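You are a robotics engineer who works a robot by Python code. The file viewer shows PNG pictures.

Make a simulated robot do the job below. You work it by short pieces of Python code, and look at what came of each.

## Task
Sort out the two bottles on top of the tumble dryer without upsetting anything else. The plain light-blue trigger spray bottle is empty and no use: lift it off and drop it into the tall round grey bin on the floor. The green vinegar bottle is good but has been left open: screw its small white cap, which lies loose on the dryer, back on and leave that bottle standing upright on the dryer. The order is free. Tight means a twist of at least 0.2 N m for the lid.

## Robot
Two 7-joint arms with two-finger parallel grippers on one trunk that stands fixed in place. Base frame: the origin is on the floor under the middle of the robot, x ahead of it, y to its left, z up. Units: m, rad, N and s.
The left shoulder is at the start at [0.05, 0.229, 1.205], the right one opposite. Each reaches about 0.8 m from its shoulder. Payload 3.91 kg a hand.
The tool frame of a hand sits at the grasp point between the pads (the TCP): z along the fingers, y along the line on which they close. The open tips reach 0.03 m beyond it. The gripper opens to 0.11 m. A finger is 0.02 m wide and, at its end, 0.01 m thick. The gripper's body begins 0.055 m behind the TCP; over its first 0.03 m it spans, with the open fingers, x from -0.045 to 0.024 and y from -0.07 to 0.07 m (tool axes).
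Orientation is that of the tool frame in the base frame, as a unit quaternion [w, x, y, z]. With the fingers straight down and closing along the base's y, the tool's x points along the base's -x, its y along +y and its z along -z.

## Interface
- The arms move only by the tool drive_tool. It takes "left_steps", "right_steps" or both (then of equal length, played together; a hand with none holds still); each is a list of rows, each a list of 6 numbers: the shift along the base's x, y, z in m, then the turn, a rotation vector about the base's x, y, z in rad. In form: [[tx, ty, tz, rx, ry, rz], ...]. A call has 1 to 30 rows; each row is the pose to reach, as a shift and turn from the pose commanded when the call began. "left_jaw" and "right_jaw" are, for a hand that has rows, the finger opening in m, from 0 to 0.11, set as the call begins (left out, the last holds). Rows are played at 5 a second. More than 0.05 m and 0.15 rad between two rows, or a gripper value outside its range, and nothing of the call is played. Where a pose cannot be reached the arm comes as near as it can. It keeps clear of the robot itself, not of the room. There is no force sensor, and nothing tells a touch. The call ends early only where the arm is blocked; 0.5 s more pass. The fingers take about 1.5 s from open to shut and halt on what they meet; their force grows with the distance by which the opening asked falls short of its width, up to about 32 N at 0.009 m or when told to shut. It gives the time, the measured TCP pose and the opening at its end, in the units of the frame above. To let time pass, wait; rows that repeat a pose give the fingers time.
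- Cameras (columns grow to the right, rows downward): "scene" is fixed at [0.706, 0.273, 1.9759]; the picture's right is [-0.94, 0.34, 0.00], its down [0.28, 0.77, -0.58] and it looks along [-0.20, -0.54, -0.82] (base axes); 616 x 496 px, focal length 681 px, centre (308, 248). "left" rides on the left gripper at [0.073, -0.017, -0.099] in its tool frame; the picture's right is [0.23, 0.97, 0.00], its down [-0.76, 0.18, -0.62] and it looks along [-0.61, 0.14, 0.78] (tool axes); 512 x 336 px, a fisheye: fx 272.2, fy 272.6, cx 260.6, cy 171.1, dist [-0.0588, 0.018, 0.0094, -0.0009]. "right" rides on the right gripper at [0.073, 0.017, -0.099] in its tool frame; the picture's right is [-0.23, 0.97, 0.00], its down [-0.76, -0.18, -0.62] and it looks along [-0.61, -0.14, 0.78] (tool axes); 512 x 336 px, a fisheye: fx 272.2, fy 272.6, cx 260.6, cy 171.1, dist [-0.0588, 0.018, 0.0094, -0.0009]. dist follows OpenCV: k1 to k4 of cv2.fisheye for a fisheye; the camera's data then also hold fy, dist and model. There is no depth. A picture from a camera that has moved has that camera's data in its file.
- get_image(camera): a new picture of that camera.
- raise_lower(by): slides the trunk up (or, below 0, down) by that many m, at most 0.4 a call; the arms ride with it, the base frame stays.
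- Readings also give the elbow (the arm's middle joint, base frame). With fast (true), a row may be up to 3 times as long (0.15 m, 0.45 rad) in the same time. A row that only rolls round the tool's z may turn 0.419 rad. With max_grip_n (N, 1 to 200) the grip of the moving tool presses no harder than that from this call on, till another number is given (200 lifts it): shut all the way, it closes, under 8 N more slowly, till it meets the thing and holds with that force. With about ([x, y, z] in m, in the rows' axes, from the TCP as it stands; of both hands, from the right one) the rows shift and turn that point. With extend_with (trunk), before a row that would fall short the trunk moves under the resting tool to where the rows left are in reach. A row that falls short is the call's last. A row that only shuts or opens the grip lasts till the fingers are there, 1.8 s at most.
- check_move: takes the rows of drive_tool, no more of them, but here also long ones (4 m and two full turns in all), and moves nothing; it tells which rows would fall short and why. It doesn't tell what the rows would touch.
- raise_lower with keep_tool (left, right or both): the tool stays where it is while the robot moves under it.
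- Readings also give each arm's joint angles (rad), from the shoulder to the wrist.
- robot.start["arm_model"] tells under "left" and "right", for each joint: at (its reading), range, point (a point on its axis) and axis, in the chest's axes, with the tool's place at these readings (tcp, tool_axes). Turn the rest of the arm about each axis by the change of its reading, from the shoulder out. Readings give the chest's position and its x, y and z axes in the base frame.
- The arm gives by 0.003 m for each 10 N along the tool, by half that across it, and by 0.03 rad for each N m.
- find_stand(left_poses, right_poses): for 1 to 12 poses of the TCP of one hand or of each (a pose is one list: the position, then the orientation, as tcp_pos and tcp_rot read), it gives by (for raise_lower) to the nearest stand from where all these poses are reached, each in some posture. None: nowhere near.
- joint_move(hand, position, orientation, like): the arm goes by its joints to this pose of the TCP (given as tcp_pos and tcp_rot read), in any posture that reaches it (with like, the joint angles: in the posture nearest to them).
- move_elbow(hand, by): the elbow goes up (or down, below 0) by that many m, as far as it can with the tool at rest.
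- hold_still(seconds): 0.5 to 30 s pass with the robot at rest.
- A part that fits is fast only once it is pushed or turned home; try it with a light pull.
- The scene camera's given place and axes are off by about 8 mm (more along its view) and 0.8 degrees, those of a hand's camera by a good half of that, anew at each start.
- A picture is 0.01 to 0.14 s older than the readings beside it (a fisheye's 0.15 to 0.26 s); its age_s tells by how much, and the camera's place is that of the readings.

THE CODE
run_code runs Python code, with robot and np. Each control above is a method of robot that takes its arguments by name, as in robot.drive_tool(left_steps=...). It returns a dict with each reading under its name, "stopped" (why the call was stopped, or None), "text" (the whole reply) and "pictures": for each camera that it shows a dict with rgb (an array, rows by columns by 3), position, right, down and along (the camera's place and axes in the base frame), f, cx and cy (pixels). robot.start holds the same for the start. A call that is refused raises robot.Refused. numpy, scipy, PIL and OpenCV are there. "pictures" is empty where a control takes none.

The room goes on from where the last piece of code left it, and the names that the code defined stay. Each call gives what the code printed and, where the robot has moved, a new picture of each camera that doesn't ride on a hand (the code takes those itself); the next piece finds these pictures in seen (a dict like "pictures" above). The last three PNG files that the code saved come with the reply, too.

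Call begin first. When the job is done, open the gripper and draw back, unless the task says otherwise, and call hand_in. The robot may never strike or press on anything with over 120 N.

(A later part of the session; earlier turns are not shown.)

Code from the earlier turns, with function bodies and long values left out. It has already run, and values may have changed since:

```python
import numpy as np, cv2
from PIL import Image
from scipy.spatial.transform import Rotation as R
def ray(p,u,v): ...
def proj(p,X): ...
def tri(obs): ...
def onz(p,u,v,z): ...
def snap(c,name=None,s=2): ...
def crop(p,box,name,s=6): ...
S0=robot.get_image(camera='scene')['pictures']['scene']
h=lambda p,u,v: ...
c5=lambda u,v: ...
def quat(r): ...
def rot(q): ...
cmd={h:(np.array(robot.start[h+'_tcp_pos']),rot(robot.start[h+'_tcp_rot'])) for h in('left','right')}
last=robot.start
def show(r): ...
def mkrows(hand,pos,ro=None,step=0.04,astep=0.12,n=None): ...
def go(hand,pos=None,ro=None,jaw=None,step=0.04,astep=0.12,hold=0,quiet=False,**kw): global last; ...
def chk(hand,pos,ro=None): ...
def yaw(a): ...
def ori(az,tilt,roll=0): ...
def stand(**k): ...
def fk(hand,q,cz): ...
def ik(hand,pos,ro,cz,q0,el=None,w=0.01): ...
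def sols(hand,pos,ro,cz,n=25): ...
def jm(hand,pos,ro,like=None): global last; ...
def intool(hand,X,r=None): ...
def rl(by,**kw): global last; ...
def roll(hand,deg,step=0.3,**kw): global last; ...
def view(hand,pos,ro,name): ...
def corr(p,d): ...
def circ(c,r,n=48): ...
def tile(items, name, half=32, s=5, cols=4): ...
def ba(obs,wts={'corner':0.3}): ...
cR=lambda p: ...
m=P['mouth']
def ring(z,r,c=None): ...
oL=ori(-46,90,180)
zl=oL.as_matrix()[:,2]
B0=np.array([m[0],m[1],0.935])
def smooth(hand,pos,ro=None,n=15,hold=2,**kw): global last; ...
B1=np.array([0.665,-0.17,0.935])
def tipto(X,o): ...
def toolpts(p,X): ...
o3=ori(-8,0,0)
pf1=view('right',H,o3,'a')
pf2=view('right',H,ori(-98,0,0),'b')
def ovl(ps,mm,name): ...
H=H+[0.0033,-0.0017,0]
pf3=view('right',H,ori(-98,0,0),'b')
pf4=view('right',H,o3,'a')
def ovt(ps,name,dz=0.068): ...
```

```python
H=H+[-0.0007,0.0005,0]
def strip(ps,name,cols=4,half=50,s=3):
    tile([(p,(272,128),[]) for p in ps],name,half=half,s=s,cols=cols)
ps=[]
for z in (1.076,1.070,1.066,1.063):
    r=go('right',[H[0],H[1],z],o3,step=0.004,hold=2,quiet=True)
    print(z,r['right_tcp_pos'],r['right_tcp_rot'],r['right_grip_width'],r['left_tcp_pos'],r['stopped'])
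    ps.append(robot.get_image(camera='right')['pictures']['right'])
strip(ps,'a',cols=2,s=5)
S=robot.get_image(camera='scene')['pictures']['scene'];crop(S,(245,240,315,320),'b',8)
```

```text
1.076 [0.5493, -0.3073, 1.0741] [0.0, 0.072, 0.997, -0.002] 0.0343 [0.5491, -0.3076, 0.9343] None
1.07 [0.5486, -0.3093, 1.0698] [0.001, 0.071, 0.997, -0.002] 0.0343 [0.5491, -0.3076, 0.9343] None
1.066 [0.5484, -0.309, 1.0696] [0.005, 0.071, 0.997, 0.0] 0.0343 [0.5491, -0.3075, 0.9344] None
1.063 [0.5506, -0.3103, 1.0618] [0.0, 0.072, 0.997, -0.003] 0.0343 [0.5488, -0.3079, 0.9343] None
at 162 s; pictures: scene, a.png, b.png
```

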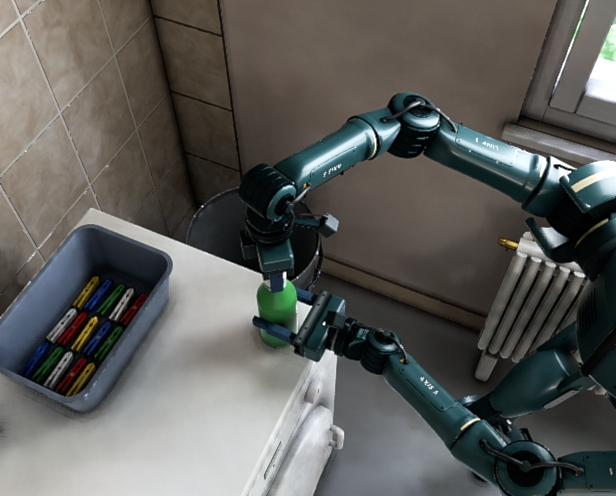

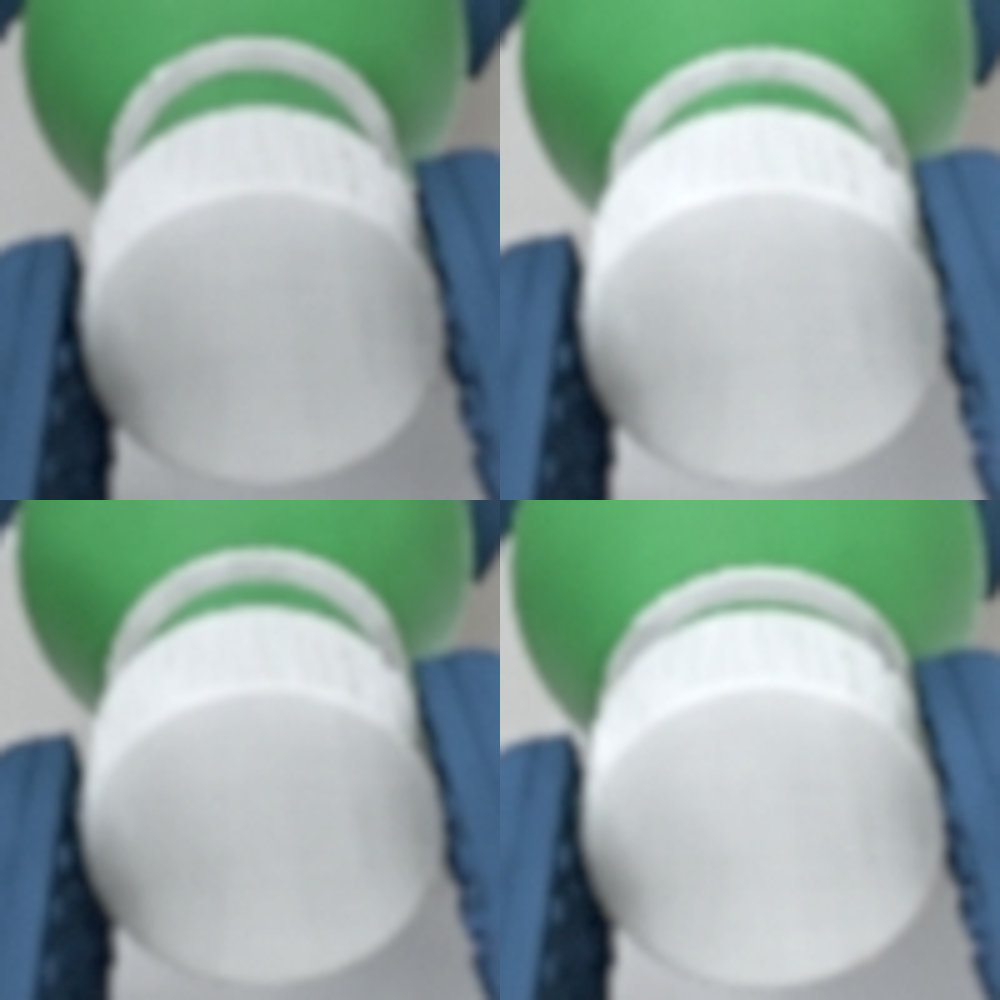

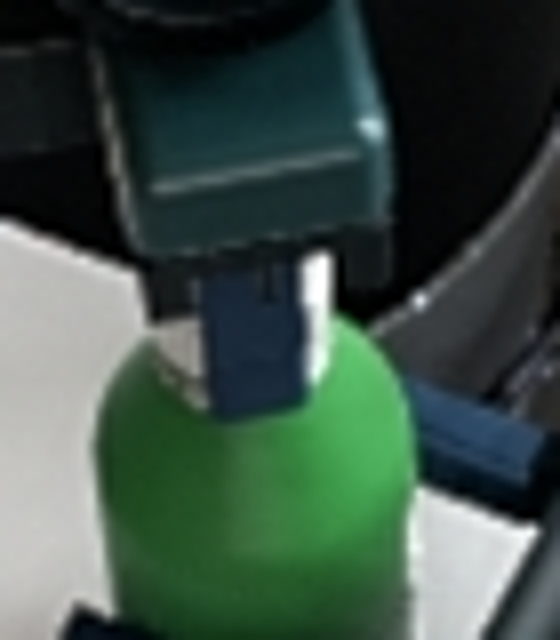

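```python
ps=[]
for z in (1.061,1.059,1.057):
    r=go('right',[H[0],H[1],z],o3,step=0.004,hold=2,quiet=True)
    print(z,r['right_tcp_pos'],r['right_tcp_rot'],r['right_grip_width'],r['left_tcp_pos'],r['stopped'])
    ps.append(robot.get_image(camera='right')['pictures']['right'])
strip(ps,'a',cols=3,s=4)
```

```text
1.061 [0.5501, -0.3099, 1.0587] [0.0, 0.072, 0.997, -0.002] 0.0346 [0.5471, -0.3078, 0.933] None
1.059 [0.5511, -0.3101, 1.0581] [-0.001, 0.07, 0.998, -0.002] 0.0346 [0.5474, -0.3078, 0.9329] None
1.057 [0.5508, -0.3099, 1.0581] [0.0, 0.071, 0.997, -0.001] 0.0346 [0.5473, -0.3077, 0.9329] None
at 164 s; pictures: scene, a.png
```

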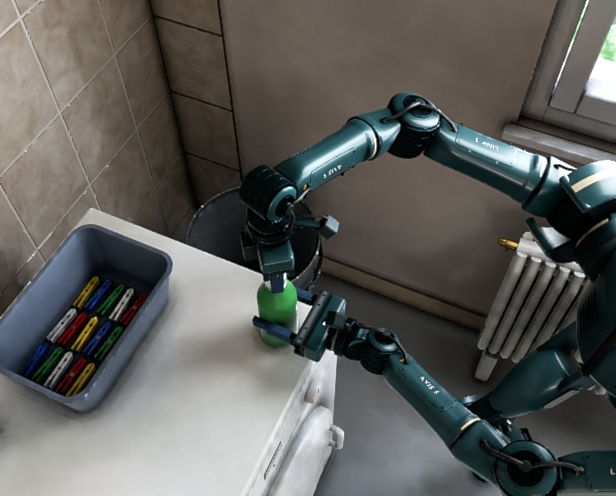

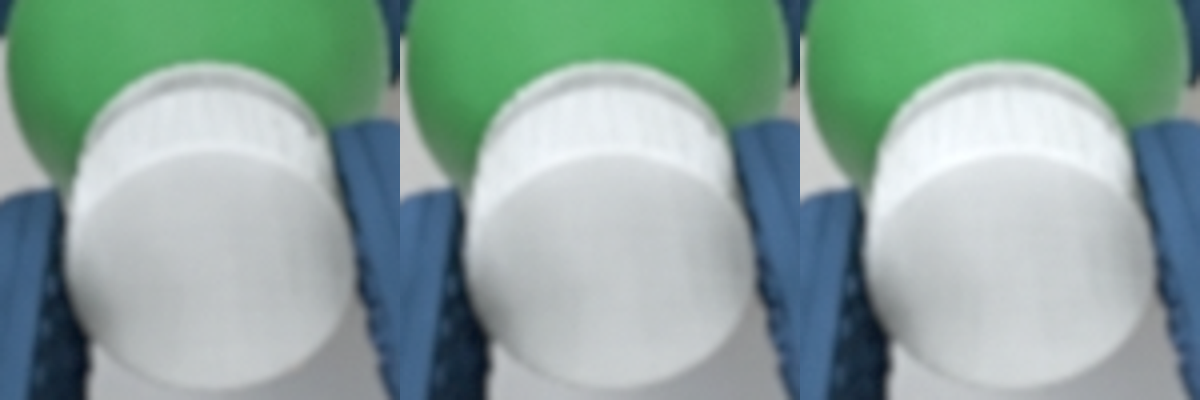

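```python
def lag(hand,r): return (rot(r[hand+'_tcp_rot'])*cmd[hand][1].inv()).as_rotvec().round(4)
tot=0;RP=[];LP=[]
def turn(deg,dz=0,step=0.15,hold=2,**kw):
    global tot,last
    p0,r0=cmd['right'];a=np.radians(deg);n=max(1,int(np.ceil(abs(a)/step)))
    rows=[[0,0,dz*i/n,0,0,-a*i/n] for i in range(1,n+1)];rows+=[rows[-1]]*hold
    r=robot.drive_tool(right_steps=rows,**kw);last=r;tot+=deg
    cmd['right']=(p0+[0,0,dz],R.from_rotvec([0,0,-a])*r0)
    print(tot,r['stopped'],r['right_tcp_pos'],'cz',round(cmd['right'][0][2],4),'lag',lag('right',r),'w',r['right_grip_width'],'q7',r['right_joint angles'][6],'| L',r['left_tcp_pos'],lag('left',r),r['left_grip_width'])
    RP.append(robot.get_image(camera='right')['pictures']['right']);LP.append(robot.get_image(camera='left')['pictures']['left'])
    if r['stopped']: print(r['text'])
    return r
for i in range(4):
    r=turn(45,-0.0004)
    if r['stopped'] or abs(lag('right',r)[2])>0.015: break
strip(RP,'a',cols=4,s=3);Image.fromarray(LP[-1]['rgb']).resize((1024,672),Image.LANCZOS).save('left.png')
```

```text
45 None [0.5498, -0.3082, 1.058] cz 1.0566 lag [-0.0018 -0.0036  0.0049] w 0.0346 q7 -1.761 | L [0.5472, -0.3075, 0.9329] [-0.0006 -0.0013  0.004 ] 0.0651
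90 None [0.5497, -0.3085, 1.0575] cz 1.0562 lag [-0.0002 -0.0028  0.0024] w 0.0346 q7 -0.977 | L [0.5473, -0.3076, 0.9329] [-0.     -0.      0.0035] 0.0651
135 None [0.5503, -0.31, 1.058] cz 1.0558 lag [ 0.0038 -0.0051 -0.0004] w 0.0346 q7 -0.195 | L [0.5474, -0.3076, 0.9329] [0.0017 0.0039 0.004 ] 0.0651
180 None [0.5503, -0.31, 1.0575] cz 1.0554 lag [ 0.0017 -0.0041  0.0056] w 0.0346 q7 0.578 | L [0.5475, -0.3077, 0.9329] [ 0.0024  0.0021 -0.0004] 0.0651
at 171 s; pictures: scene, a.png, left.png
```

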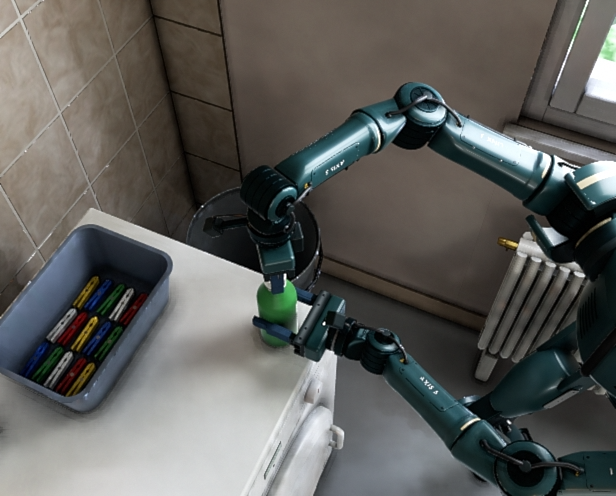

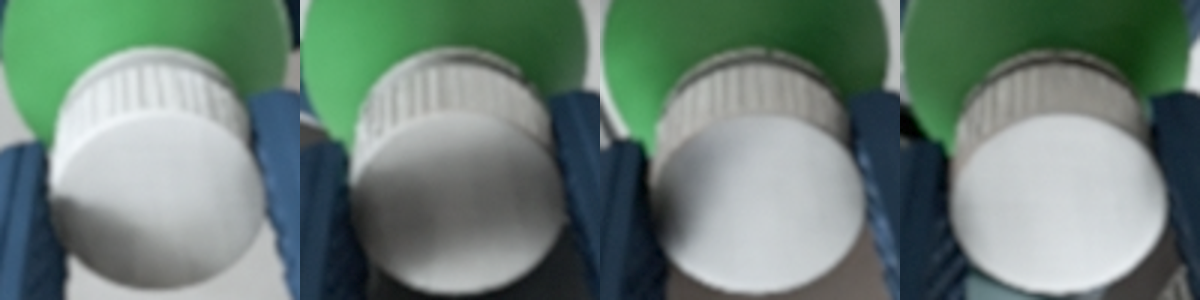

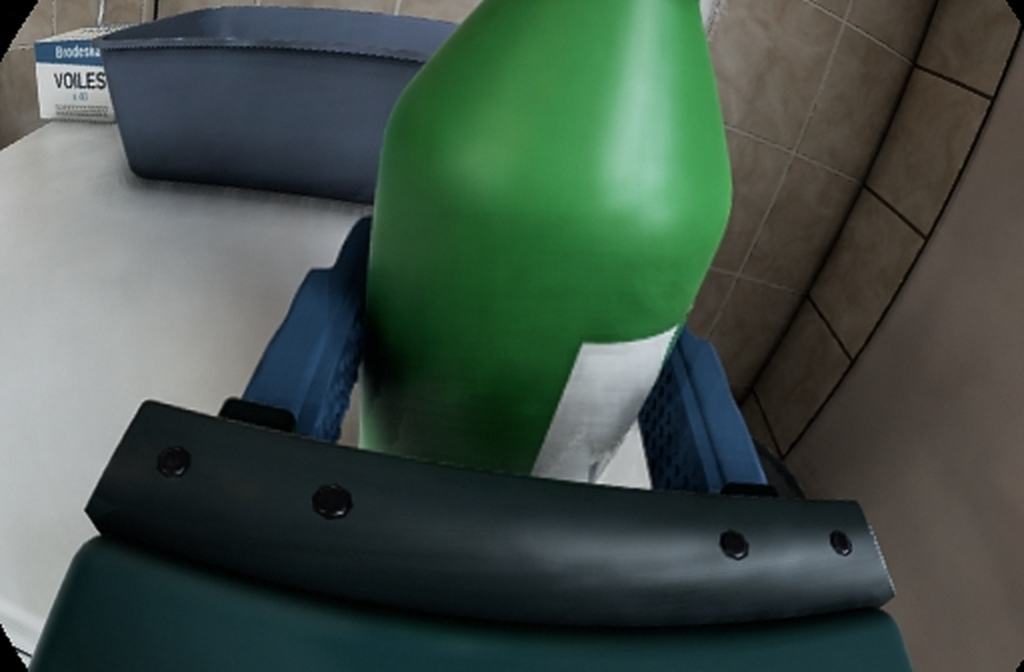

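```python
for i in range(5):
    r=turn(25,-0.0001)
    if r['stopped'] or abs(lag('right',r)[2])>0.015: break
def ribs(ps,name):
    W=Image.new('RGB',(1200,220*((len(ps)+1)//2)))
    for i,p in enumerate(ps):
        g=p['rgb'][90:126,224:324].astype(float);g=np.clip((g-np.percentile(g[12:30,25:75],2)*0.8)/(np.percentile(g[12:30,25:75],99)-np.percentile(g[12:30,25:75],2)*0.8+1)*240,0,255).astype(np.uint8)
        W.paste(Image.fromarray(g).resize((600,216),Image.BICUBIC),((i%2)*600,(i//2)*220))
    W.save(name+'.png')
ribs(RP,'a');Image.fromarray(LP[-1]['rgb']).resize((1024,672),Image.LANCZOS).save('left.png')
```

```text
205 None [0.5504, -0.3092, 1.0558] cz 1.0553 lag [-0.0025 -0.0013  0.0001] w 0.0346 q7 1.018 | L [0.5474, -0.3077, 0.9329] [0.0024 0.0021 0.0022] 0.0651
230 None [0.5509, -0.3092, 1.0555] cz 1.0552 lag [0.     0.     0.0035] w 0.0346 q7 1.443 | L [0.5475, -0.3076, 0.9329] [0.0011 0.0026 0.0009] 0.0651
255 None [0.5502, -0.3094, 1.0553] cz 1.0551 lag [ 0.0002 -0.0028  0.0123] w 0.0346 q7 1.868 | L [0.5473, -0.3078, 0.9329] [ 0.0026 -0.0011  0.0009] 0.0651
280 None [0.5496, -0.3076, 1.0552] cz 1.055 lag [0.0044 0.0007 0.016 ] w 0.035 q7 2.293 | L [0.5472, -0.3079, 0.9329] [ 0.0032  0.0002 -0.0112] 0.0651
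at 175 s; pictures: scene, a.png, left.png
```

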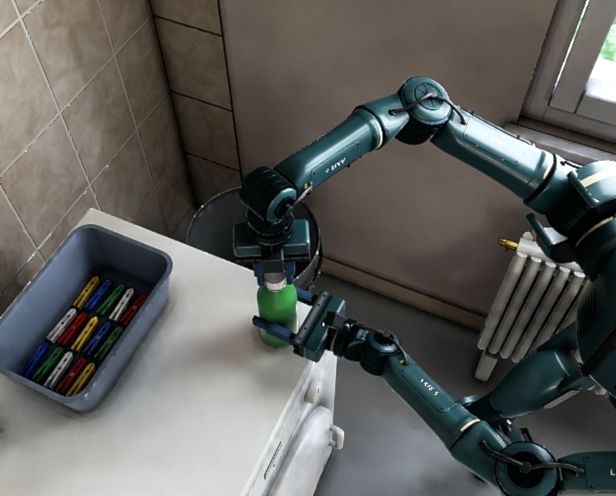

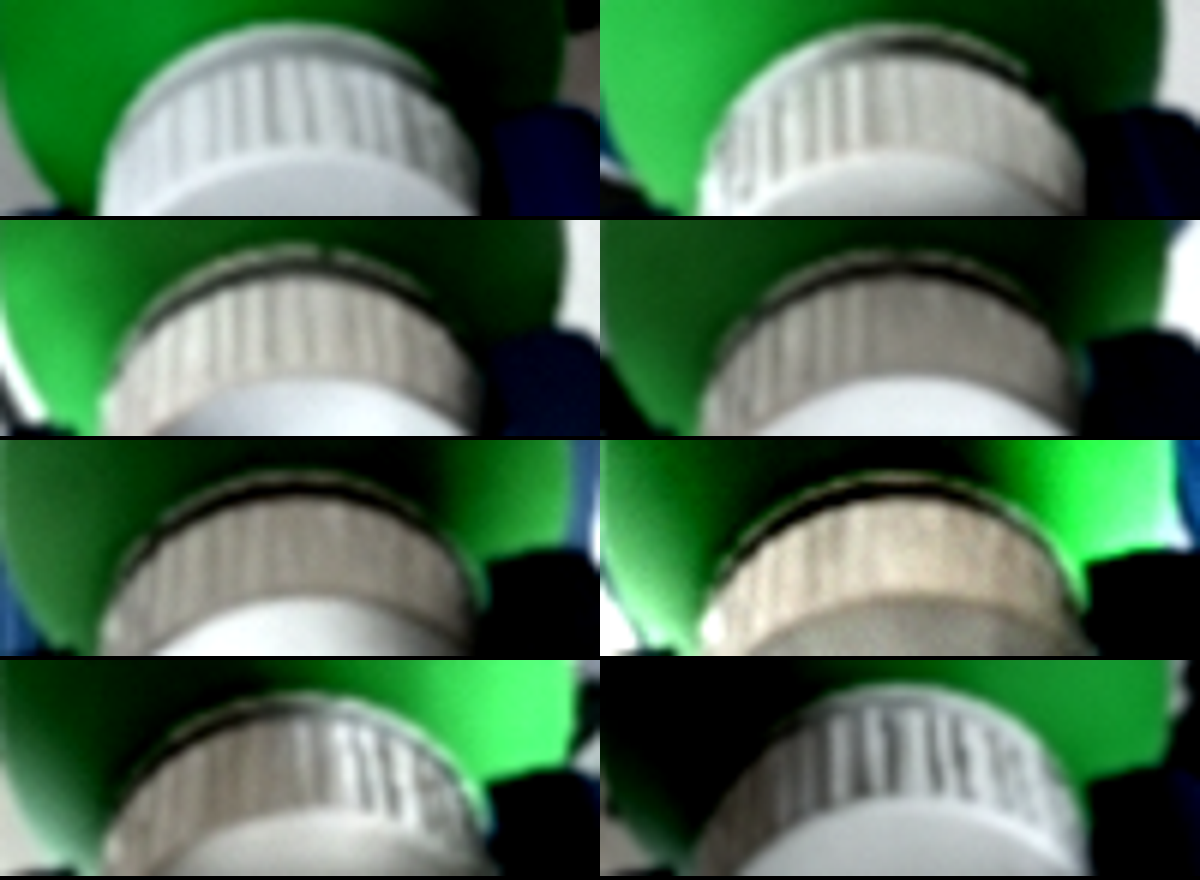

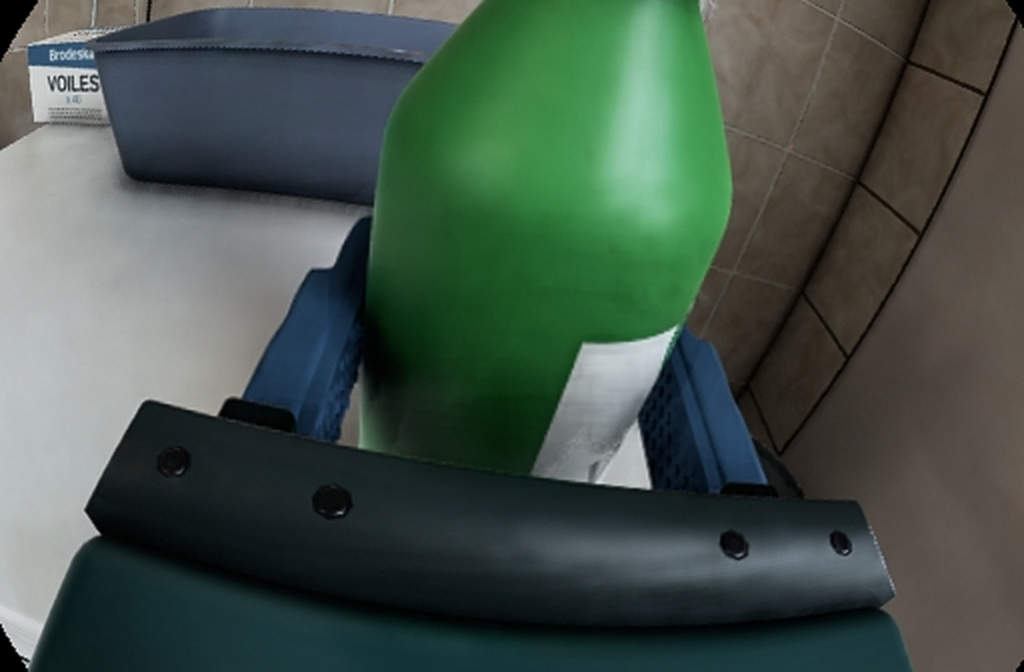

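```python
for i in range(2):
    r=turn(8,0,step=0.07)
ribs(RP[-4:],'a');Image.fromarray(LP[-1]['rgb']).resize((1024,672),Image.LANCZOS).save('left.png')
def shift(a,b,box=(20,5,185,100)):
    x0,y0,x1,y1=box
    f=lambda p:cv2.cvtColor(p['rgb'],cv2.COLOR_RGB2GRAY)[y0:y1,x0:x1].astype(np.float32)
    return np.round(cv2.phaseCorrelate(f(a),f(b),cv2.createHanningWindow((x1-x0,y1-y0),cv2.CV_32F))[0],2)
for p in LP: print(shift(LP[0],p),shift(LP[0],p,(380,5,500,150)),shift(LP[0],p,(270,155,335,220)))
```

```text
288 None [0.5495, -0.3075, 1.0549] cz 1.055 lag [-0.0002 -0.0072  0.0146] w 0.035 q7 2.436 | L [0.5472, -0.3075, 0.9329] [ 0.0019  0.0007 -0.0099] 0.0651
296 None [0.5496, -0.3078, 1.0547] cz 1.055 lag [ 0.0046 -0.0044  0.0143] w 0.0344 q7 2.569 | L [0.5472, -0.3076, 0.9329] [ 0.0019  0.0007 -0.0099] 0.0651
[0. 0.] [ 0. -0.] [0. 0.]
[-0.12 -0.28] [ 0.11 -0.36] [-0.05 -0.02]
[-0.16 -0.95] [ 0.33 -0.53] [ 0.02 -0.03]
[-0.12 -0.83] [ 0.37 -0.85] [ 0.02 -0.01]
[-0.13 -0.87] [ 0.32 -0.8 ] [ 0.04 -0.06]
[-0.23 -1.12] [ 0.27 -0.85] [-0.08 -0.04]
[-1.16 -0.12] [-0.51 -1.62] [-0.07 -0.04]
[-3.14  0.38] [-2.48 -2.66] [ 0.01 -0.05]
[-2.77 -0.03] [-2.28 -1.92] [ 0.11 -0.37]
[-2.9   0.02] [-2.04 -2.27] [ 0.09 -0.33]
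at 177 s; pictures: scene, a.png, left.png
```

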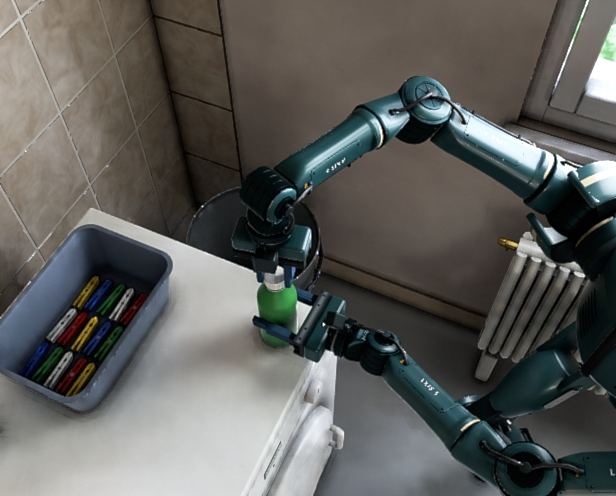

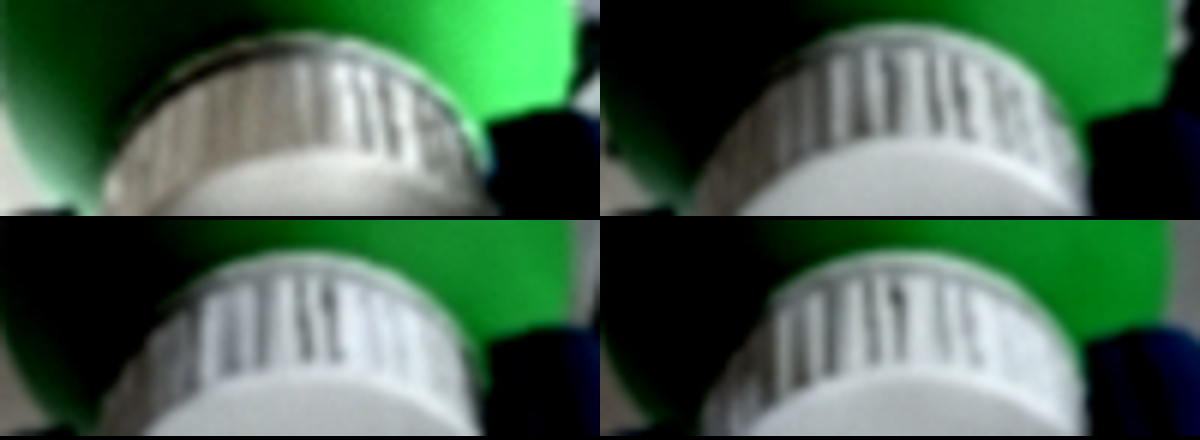

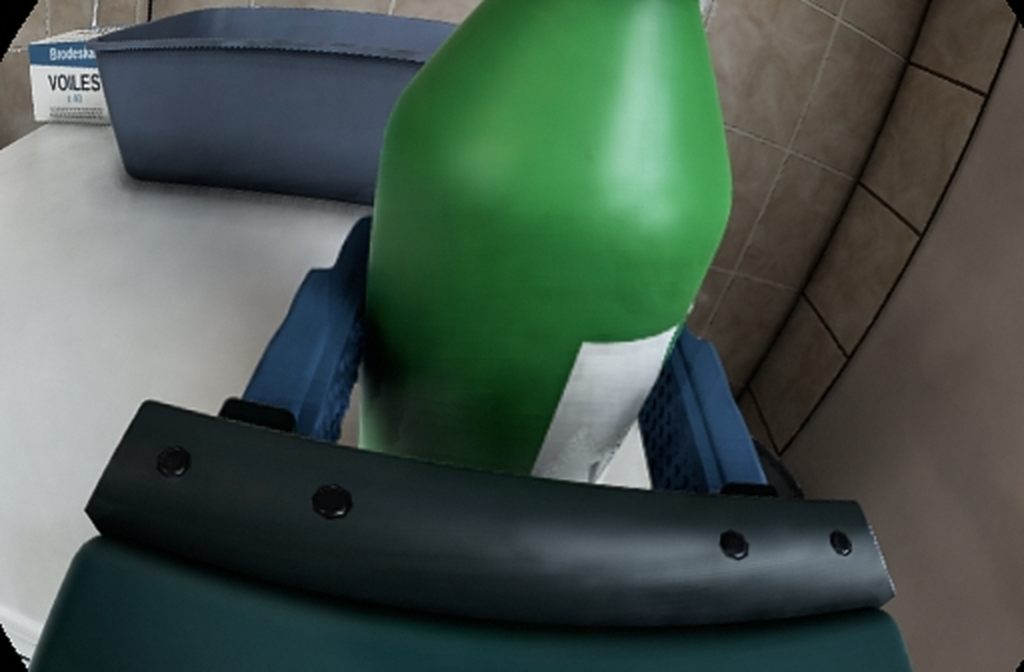

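```python
r=go('right',jaw=0.046,hold=3);print(lag('right',r),lag('left',r))
La=robot.get_image(camera='left')['pictures']['left'];print(shift(LP[-1],La),shift(LP[-1],La,(380,5,500,150)))
go('right',jaw=0.0,max_grip_n=12,hold=3)
a=robot.get_image(camera='right')['pictures']['right']
p0=cmd['right'][0].copy()
go('right',p0+[0,0,0.004],step=0.002,hold=2)
b=robot.get_image(camera='right')['pictures']['right']
Lb=robot.get_image(camera='left')['pictures']['left'];print(shift(La,Lb),shift(La,Lb,(270,155,335,220)))
go('right',p0,step=0.002,hold=2)
strip([a,b],'a',cols=2,s=5)
```

```text
t 178.2 stopped None
  left [0.548, -0.3077, 0.933] [0.276, 0.651, -0.276, 0.651] w 0.0651 q [1.227, -0.342, -1.686, 0.909, -0.6, -0.527, -1.183] el [0.32, 0.1066, 0.9988]
  right [0.5496, -0.3093, 1.0534] [-0.002, -0.469, 0.883, -0.002] w 0.0457 q [2.093, 0.7, -1.997, 1.192, -1.183, 1.653, 2.588] el [0.2713, -0.4142, 1.213]
[-0.0054  0.0017 -0.0009] [-0.     -0.      0.0009]
[ 3.32 -0.73] [2.89 1.74]
t 180.3 stopped None
  left [0.5477, -0.3079, 0.933] [0.275, 0.652, -0.276, 0.651] w 0.0651 q [1.225, -0.342, -1.686, 0.909, -0.6, -0.527, -1.182] el [0.32, 0.1066, 0.9988]
  right [0.5499, -0.3093, 1.0535] [-0.001, -0.469, 0.883, -0.002] w 0.0346 q [2.093, 0.7, -1.995, 1.19, -1.183, 1.653, 2.588] el [0.2683, -0.4161, 1.2122]
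t 181.8 stopped None
  left [0.5475, -0.308, 0.9353] [0.276, 0.651, -0.275, 0.652] w 0.0651 q [1.225, -0.34, -1.684, 0.913, -0.607, -0.531, -1.178] el [0.3189, 0.1074, 0.9967]
  right [0.5492, -0.3088, 1.0551] [-0.001, -0.469, 0.883, -0.002] w 0.0346 q [2.094, 0.702, -1.993, 1.194, -1.185, 1.655, 2.59] el [0.2685, -0.4145, 1.2136]
[-0.76  0.8 ] [0.02 0.17]
t 182.9 stopped None
  left [0.5477, -0.3074, 0.9334] [0.276, 0.651, -0.276, 0.651] w 0.0651 q [1.225, -0.344, -1.686, 0.908, -0.606, -0.527, -1.18] el [0.3173, 0.1078, 0.9967]
  right [0.5508, -0.3108, 1.0547] [0.001, -0.469, 0.883, -0.001] w 0.0346 q [2.091, 0.702, -1.993, 1.192, -1.187, 1.653, 2.587] el [0.2713, -0.4164, 1.2134]
at 183 s; pictures: scene, a.png
```

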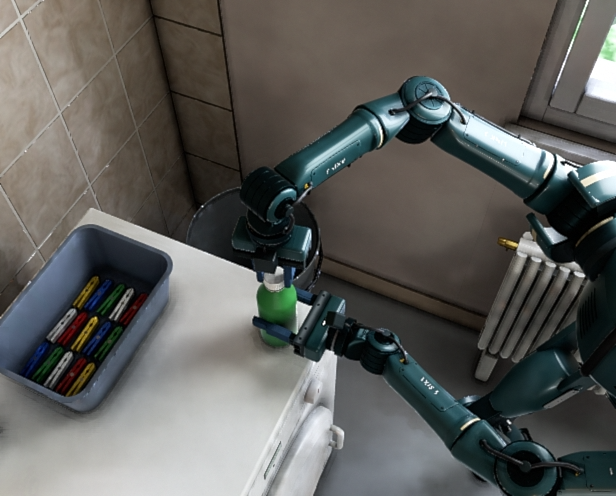

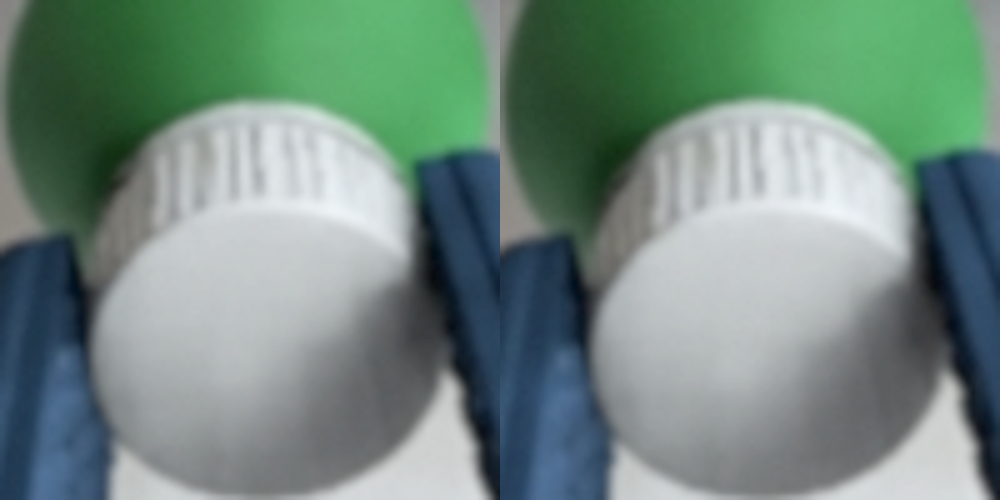

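```python
go('right',jaw=0.0,max_grip_n=17,hold=1,quiet=True)
turn(10,0,step=0.06)
go('right',jaw=0.06,hold=4)
La=robot.get_image(camera='left')['pictures']['left'];print(shift(LP[-1],La),lag('left',last),lag('right',last))
p0=cmd['right'][0].copy()
smooth('right',p0+[0,0,0.06],n=7)
go('right',[0.51,-0.40,1.14],step=0.02)
go('left',jaw=0.074,hold=3,quiet=True)
go('left',jaw=0.11,hold=3)
La=snap('left')
```

```text
306 None [0.5497, -0.3095, 1.0545] cz 1.055 lag [-0.0026  0.0011  0.0161] w 0.035 q7 2.74 | L [0.5473, -0.3077, 0.9327] [ 0.0032  0.0002 -0.0112] 0.0651
t 186.3 stopped None
  left [0.5483, -0.3067, 0.9334] [0.275, 0.652, -0.276, 0.651] w 0.0651 q [1.225, -0.342, -1.686, 0.908, -0.602, -0.527, -1.182] el [0.3166, 0.1076, 0.9986]
  right [0.5495, -0.3099, 1.0541] [-0.001, -0.39, 0.921, -0.002] w 0.0599 q [2.11, 0.693, -2.033, 1.192, -1.159, 1.635, 2.758] el [0.2683, -0.4154, 1.2159]
[ 4.13 -1.06] [0.0019 0.0007 0.0027] [-0.0045  0.0003 -0.0017]
t 188.2 stopped None
  left [0.5481, -0.3069, 0.9333] [0.275, 0.652, -0.276, 0.65] w 0.0651 q [1.225, -0.342, -1.686, 0.908, -0.602, -0.527, -1.182] el [0.3166, 0.1076, 0.9986]
  right [0.5496, -0.3094, 1.1133] [-0.001, -0.39, 0.921, -0.002] w 0.0599 q [2.175, 0.63, -1.998, 1.059, -1.133, 1.766, 2.709] el [0.2719, -0.3946, 1.2395]
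t 189.8 stopped None
  left [0.548, -0.3069, 0.9334] [0.276, 0.652, -0.277, 0.65] w 0.0651 q [1.225, -0.342, -1.686, 0.908, -0.604, -0.527, -1.18] el [0.3166, 0.1076, 0.9986]
  right [0.5082, -0.4017, 1.1381] [-0.001, -0.39, 0.921, 0.0] w 0.0599 q [2.272, 0.82, -2.014, 1.084, -1.204, 1.869, 2.553] el [0.2289, -0.4429, 1.2358]
t 192.4 stopped None
  left [0.5481, -0.3069, 0.9333] [0.275, 0.652, -0.275, 0.651] w 0.1102 q [1.225, -0.342, -1.686, 0.908, -0.602, -0.527, -1.182] el [0.3166, 0.1076, 0.9986]
  right [0.5085, -0.4012, 1.138] [-0.001, -0.39, 0.921, -0.002] w 0.0599 q [2.272, 0.819, -2.014, 1.084, -1.206, 1.869, 2.555] el [0.2284, -0.4434, 1.236]
at 192 s; pictures: scene, left.png
```

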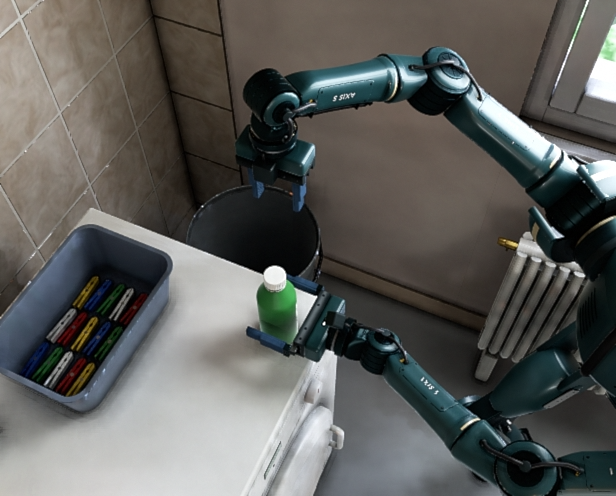

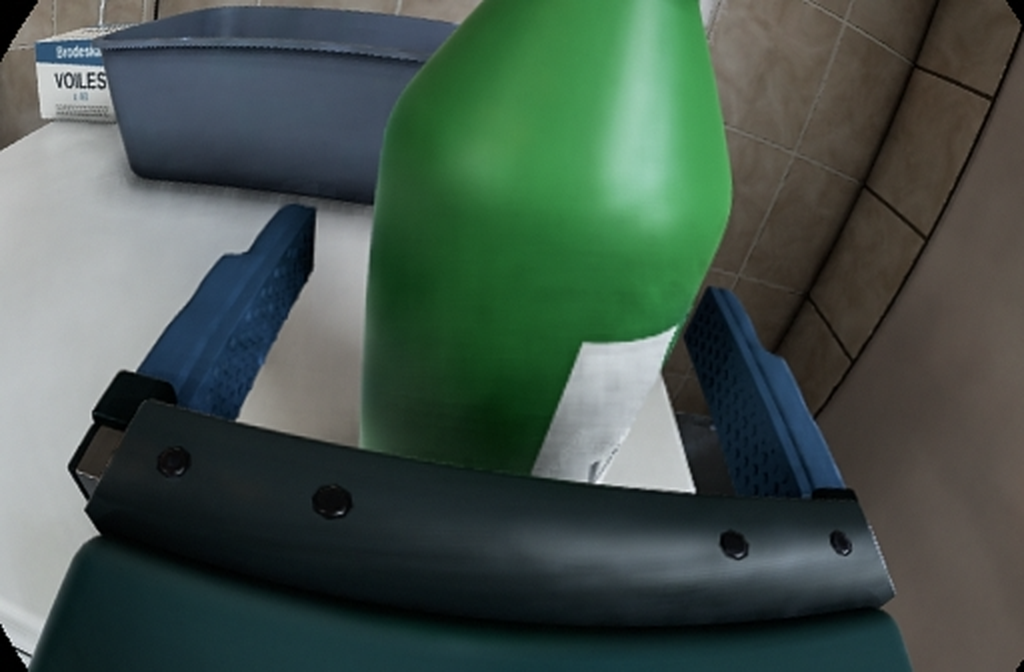

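```python
smooth('left',B0-0.12*zl,oL,n=12)
go('left',[0.43,-0.15,1.04],oL,step=0.025,hold=2)
go('right',[0.43,-0.47,1.14],jaw=0.11,step=0.025,hold=2)
robot.hold_still(seconds=2)
Lf=snap('left')
Sf=robot.get_image(camera='scene')['pictures']['scene']
W=Image.new('RGB',(1440,1000))
for i,p in enumerate((S0,Sf)):W.paste(Image.fromarray(p['rgb']).crop((0,170,360,420)).resize((720,500),Image.LANCZOS),(720*i,0))
W.paste(Image.fromarray(Sf['rgb']).crop((245,255,315,355)).resize((350,500),Image.BICUBIC),(0,500))
u,v=proj(Lf,[m[0],m[1],1.02])[0];u=int(u);v=int(v)
W.paste(Image.fromarray(Lf['rgb']).crop((u-50,v-50,u+50,v+50)).resize((500,500),Image.BICUBIC),(400,500))
W.save('a.png')
```

```text
t 195.3 stopped None
  left [0.4657, -0.2206, 0.9341] [0.274, 0.652, -0.276, 0.651] w 0.1102 q [1.237, 0.005, -1.758, 1.609, -0.482, -0.876, -1.358] el [0.3418, 0.2089, 0.991]
  right [0.5085, -0.4012, 1.138] [-0.001, -0.39, 0.921, -0.002] w 0.0599 q [2.271, 0.82, -2.014, 1.086, -1.206, 1.868, 2.555] el [0.2284, -0.4434, 1.236]
t 197.0 stopped None
  left [0.4288, -0.1491, 1.0412] [0.275, 0.652, -0.277, 0.65] w 0.1102 q [1.461, 0.234, -1.669, 2.054, -0.185, -1.03, -1.506] el [0.3517, 0.2829, 1.0621]
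  right [0.5087, -0.4015, 1.1376] [-0.002, -0.39, 0.921, -0.001] w 0.0599 q [2.269, 0.822, -2.016, 1.089, -1.206, 1.866, 2.557] el [0.2253, -0.4419, 1.2332]
t 198.6 stopped None
  left [0.4286, -0.1491, 1.0407] [0.275, 0.652, -0.276, 0.651] w 0.1102 q [1.461, 0.234, -1.667, 2.054, -0.185, -1.03, -1.504] el [0.3533, 0.2826, 1.0594]
  right [0.4288, -0.4719, 1.1391] [0.0, -0.39, 0.921, -0.002] w 0.1103 q [2.454, 1.114, -2.065, 1.326, -1.293, 1.963, 2.513] el [0.156, -0.5006, 1.2096]
at 201 s; pictures: scene, left.png, a.png
```

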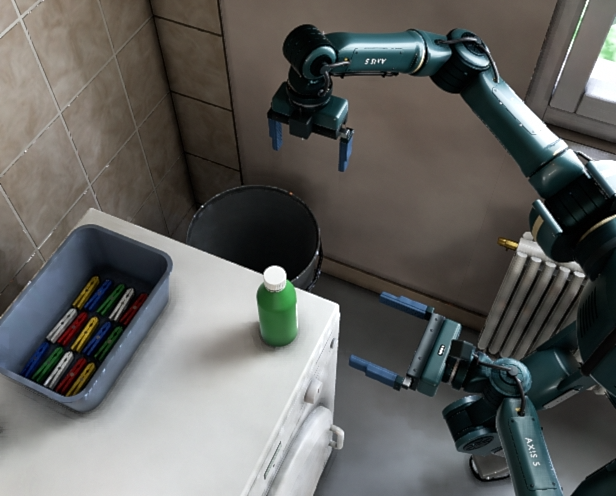

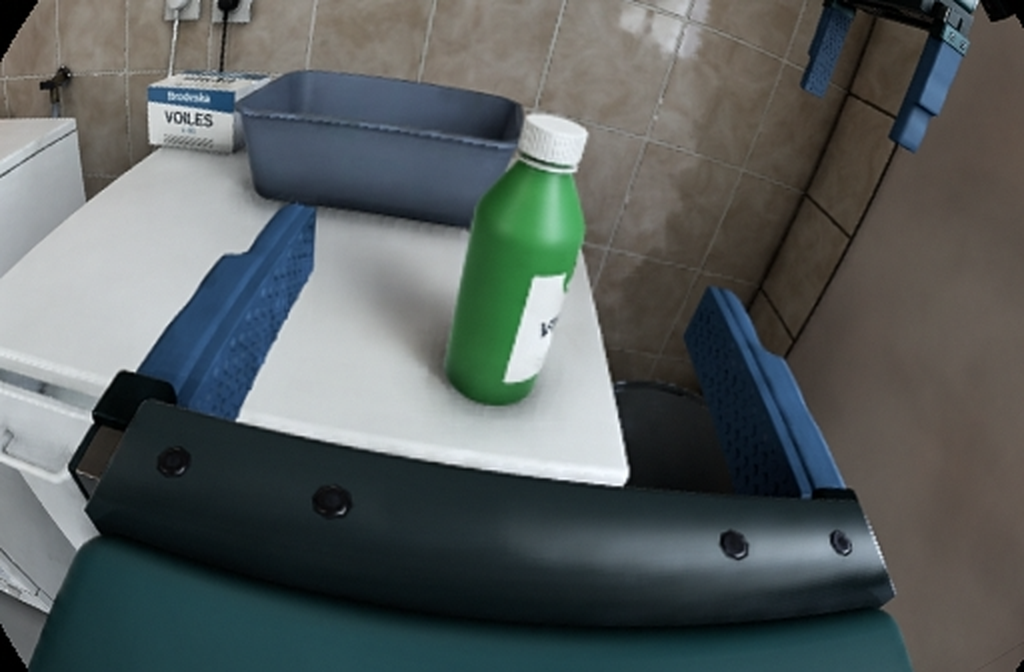

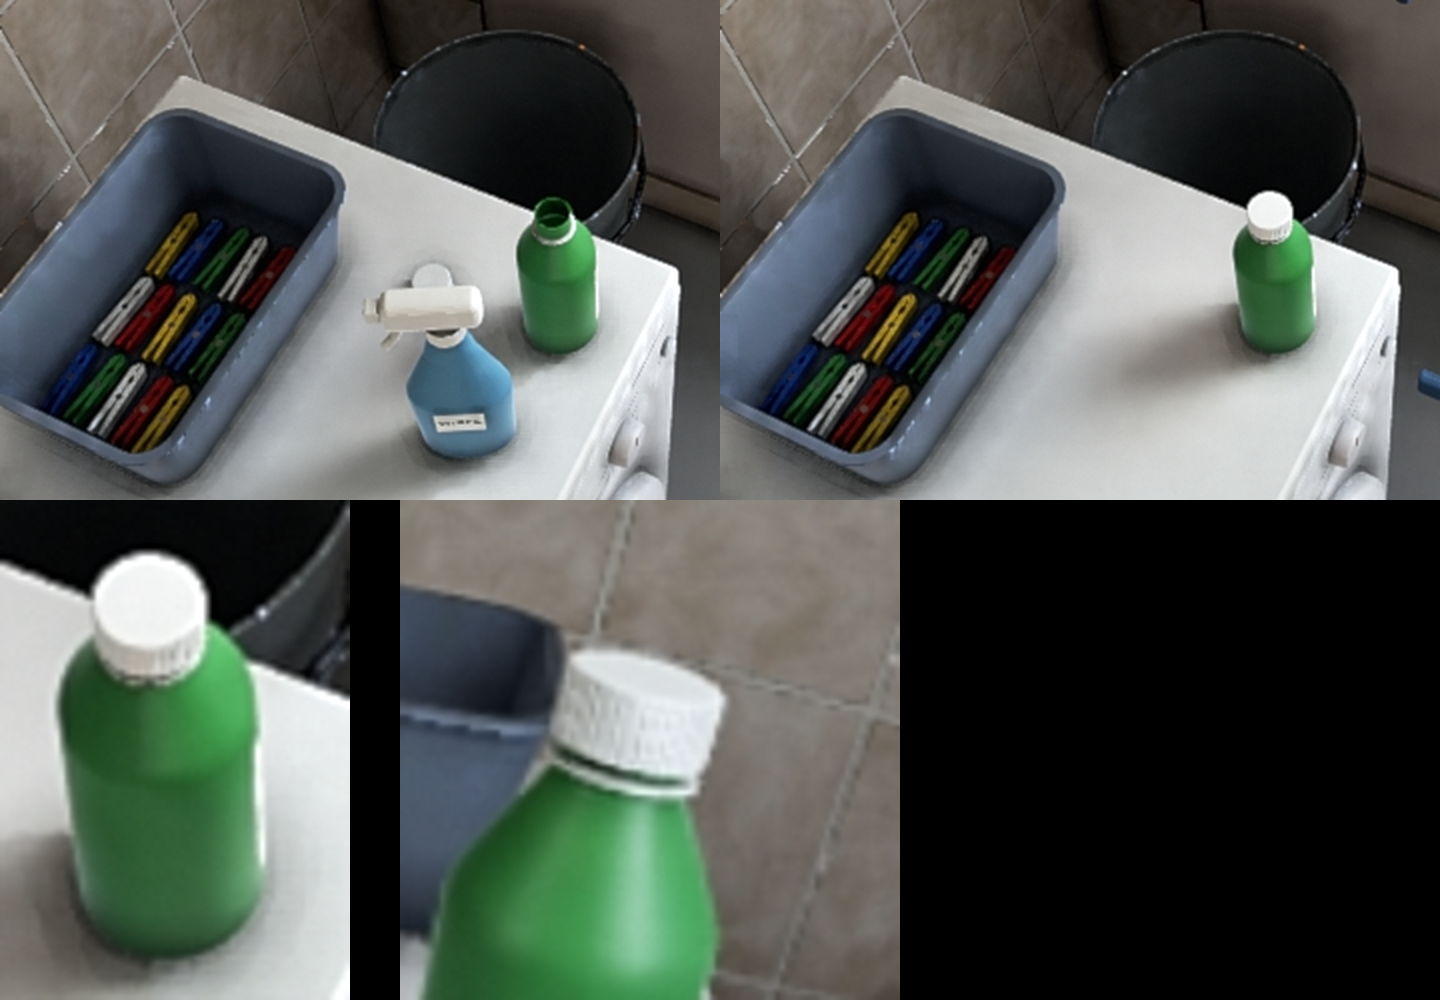

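Request:
hand_in()

```text
Handed in.
```

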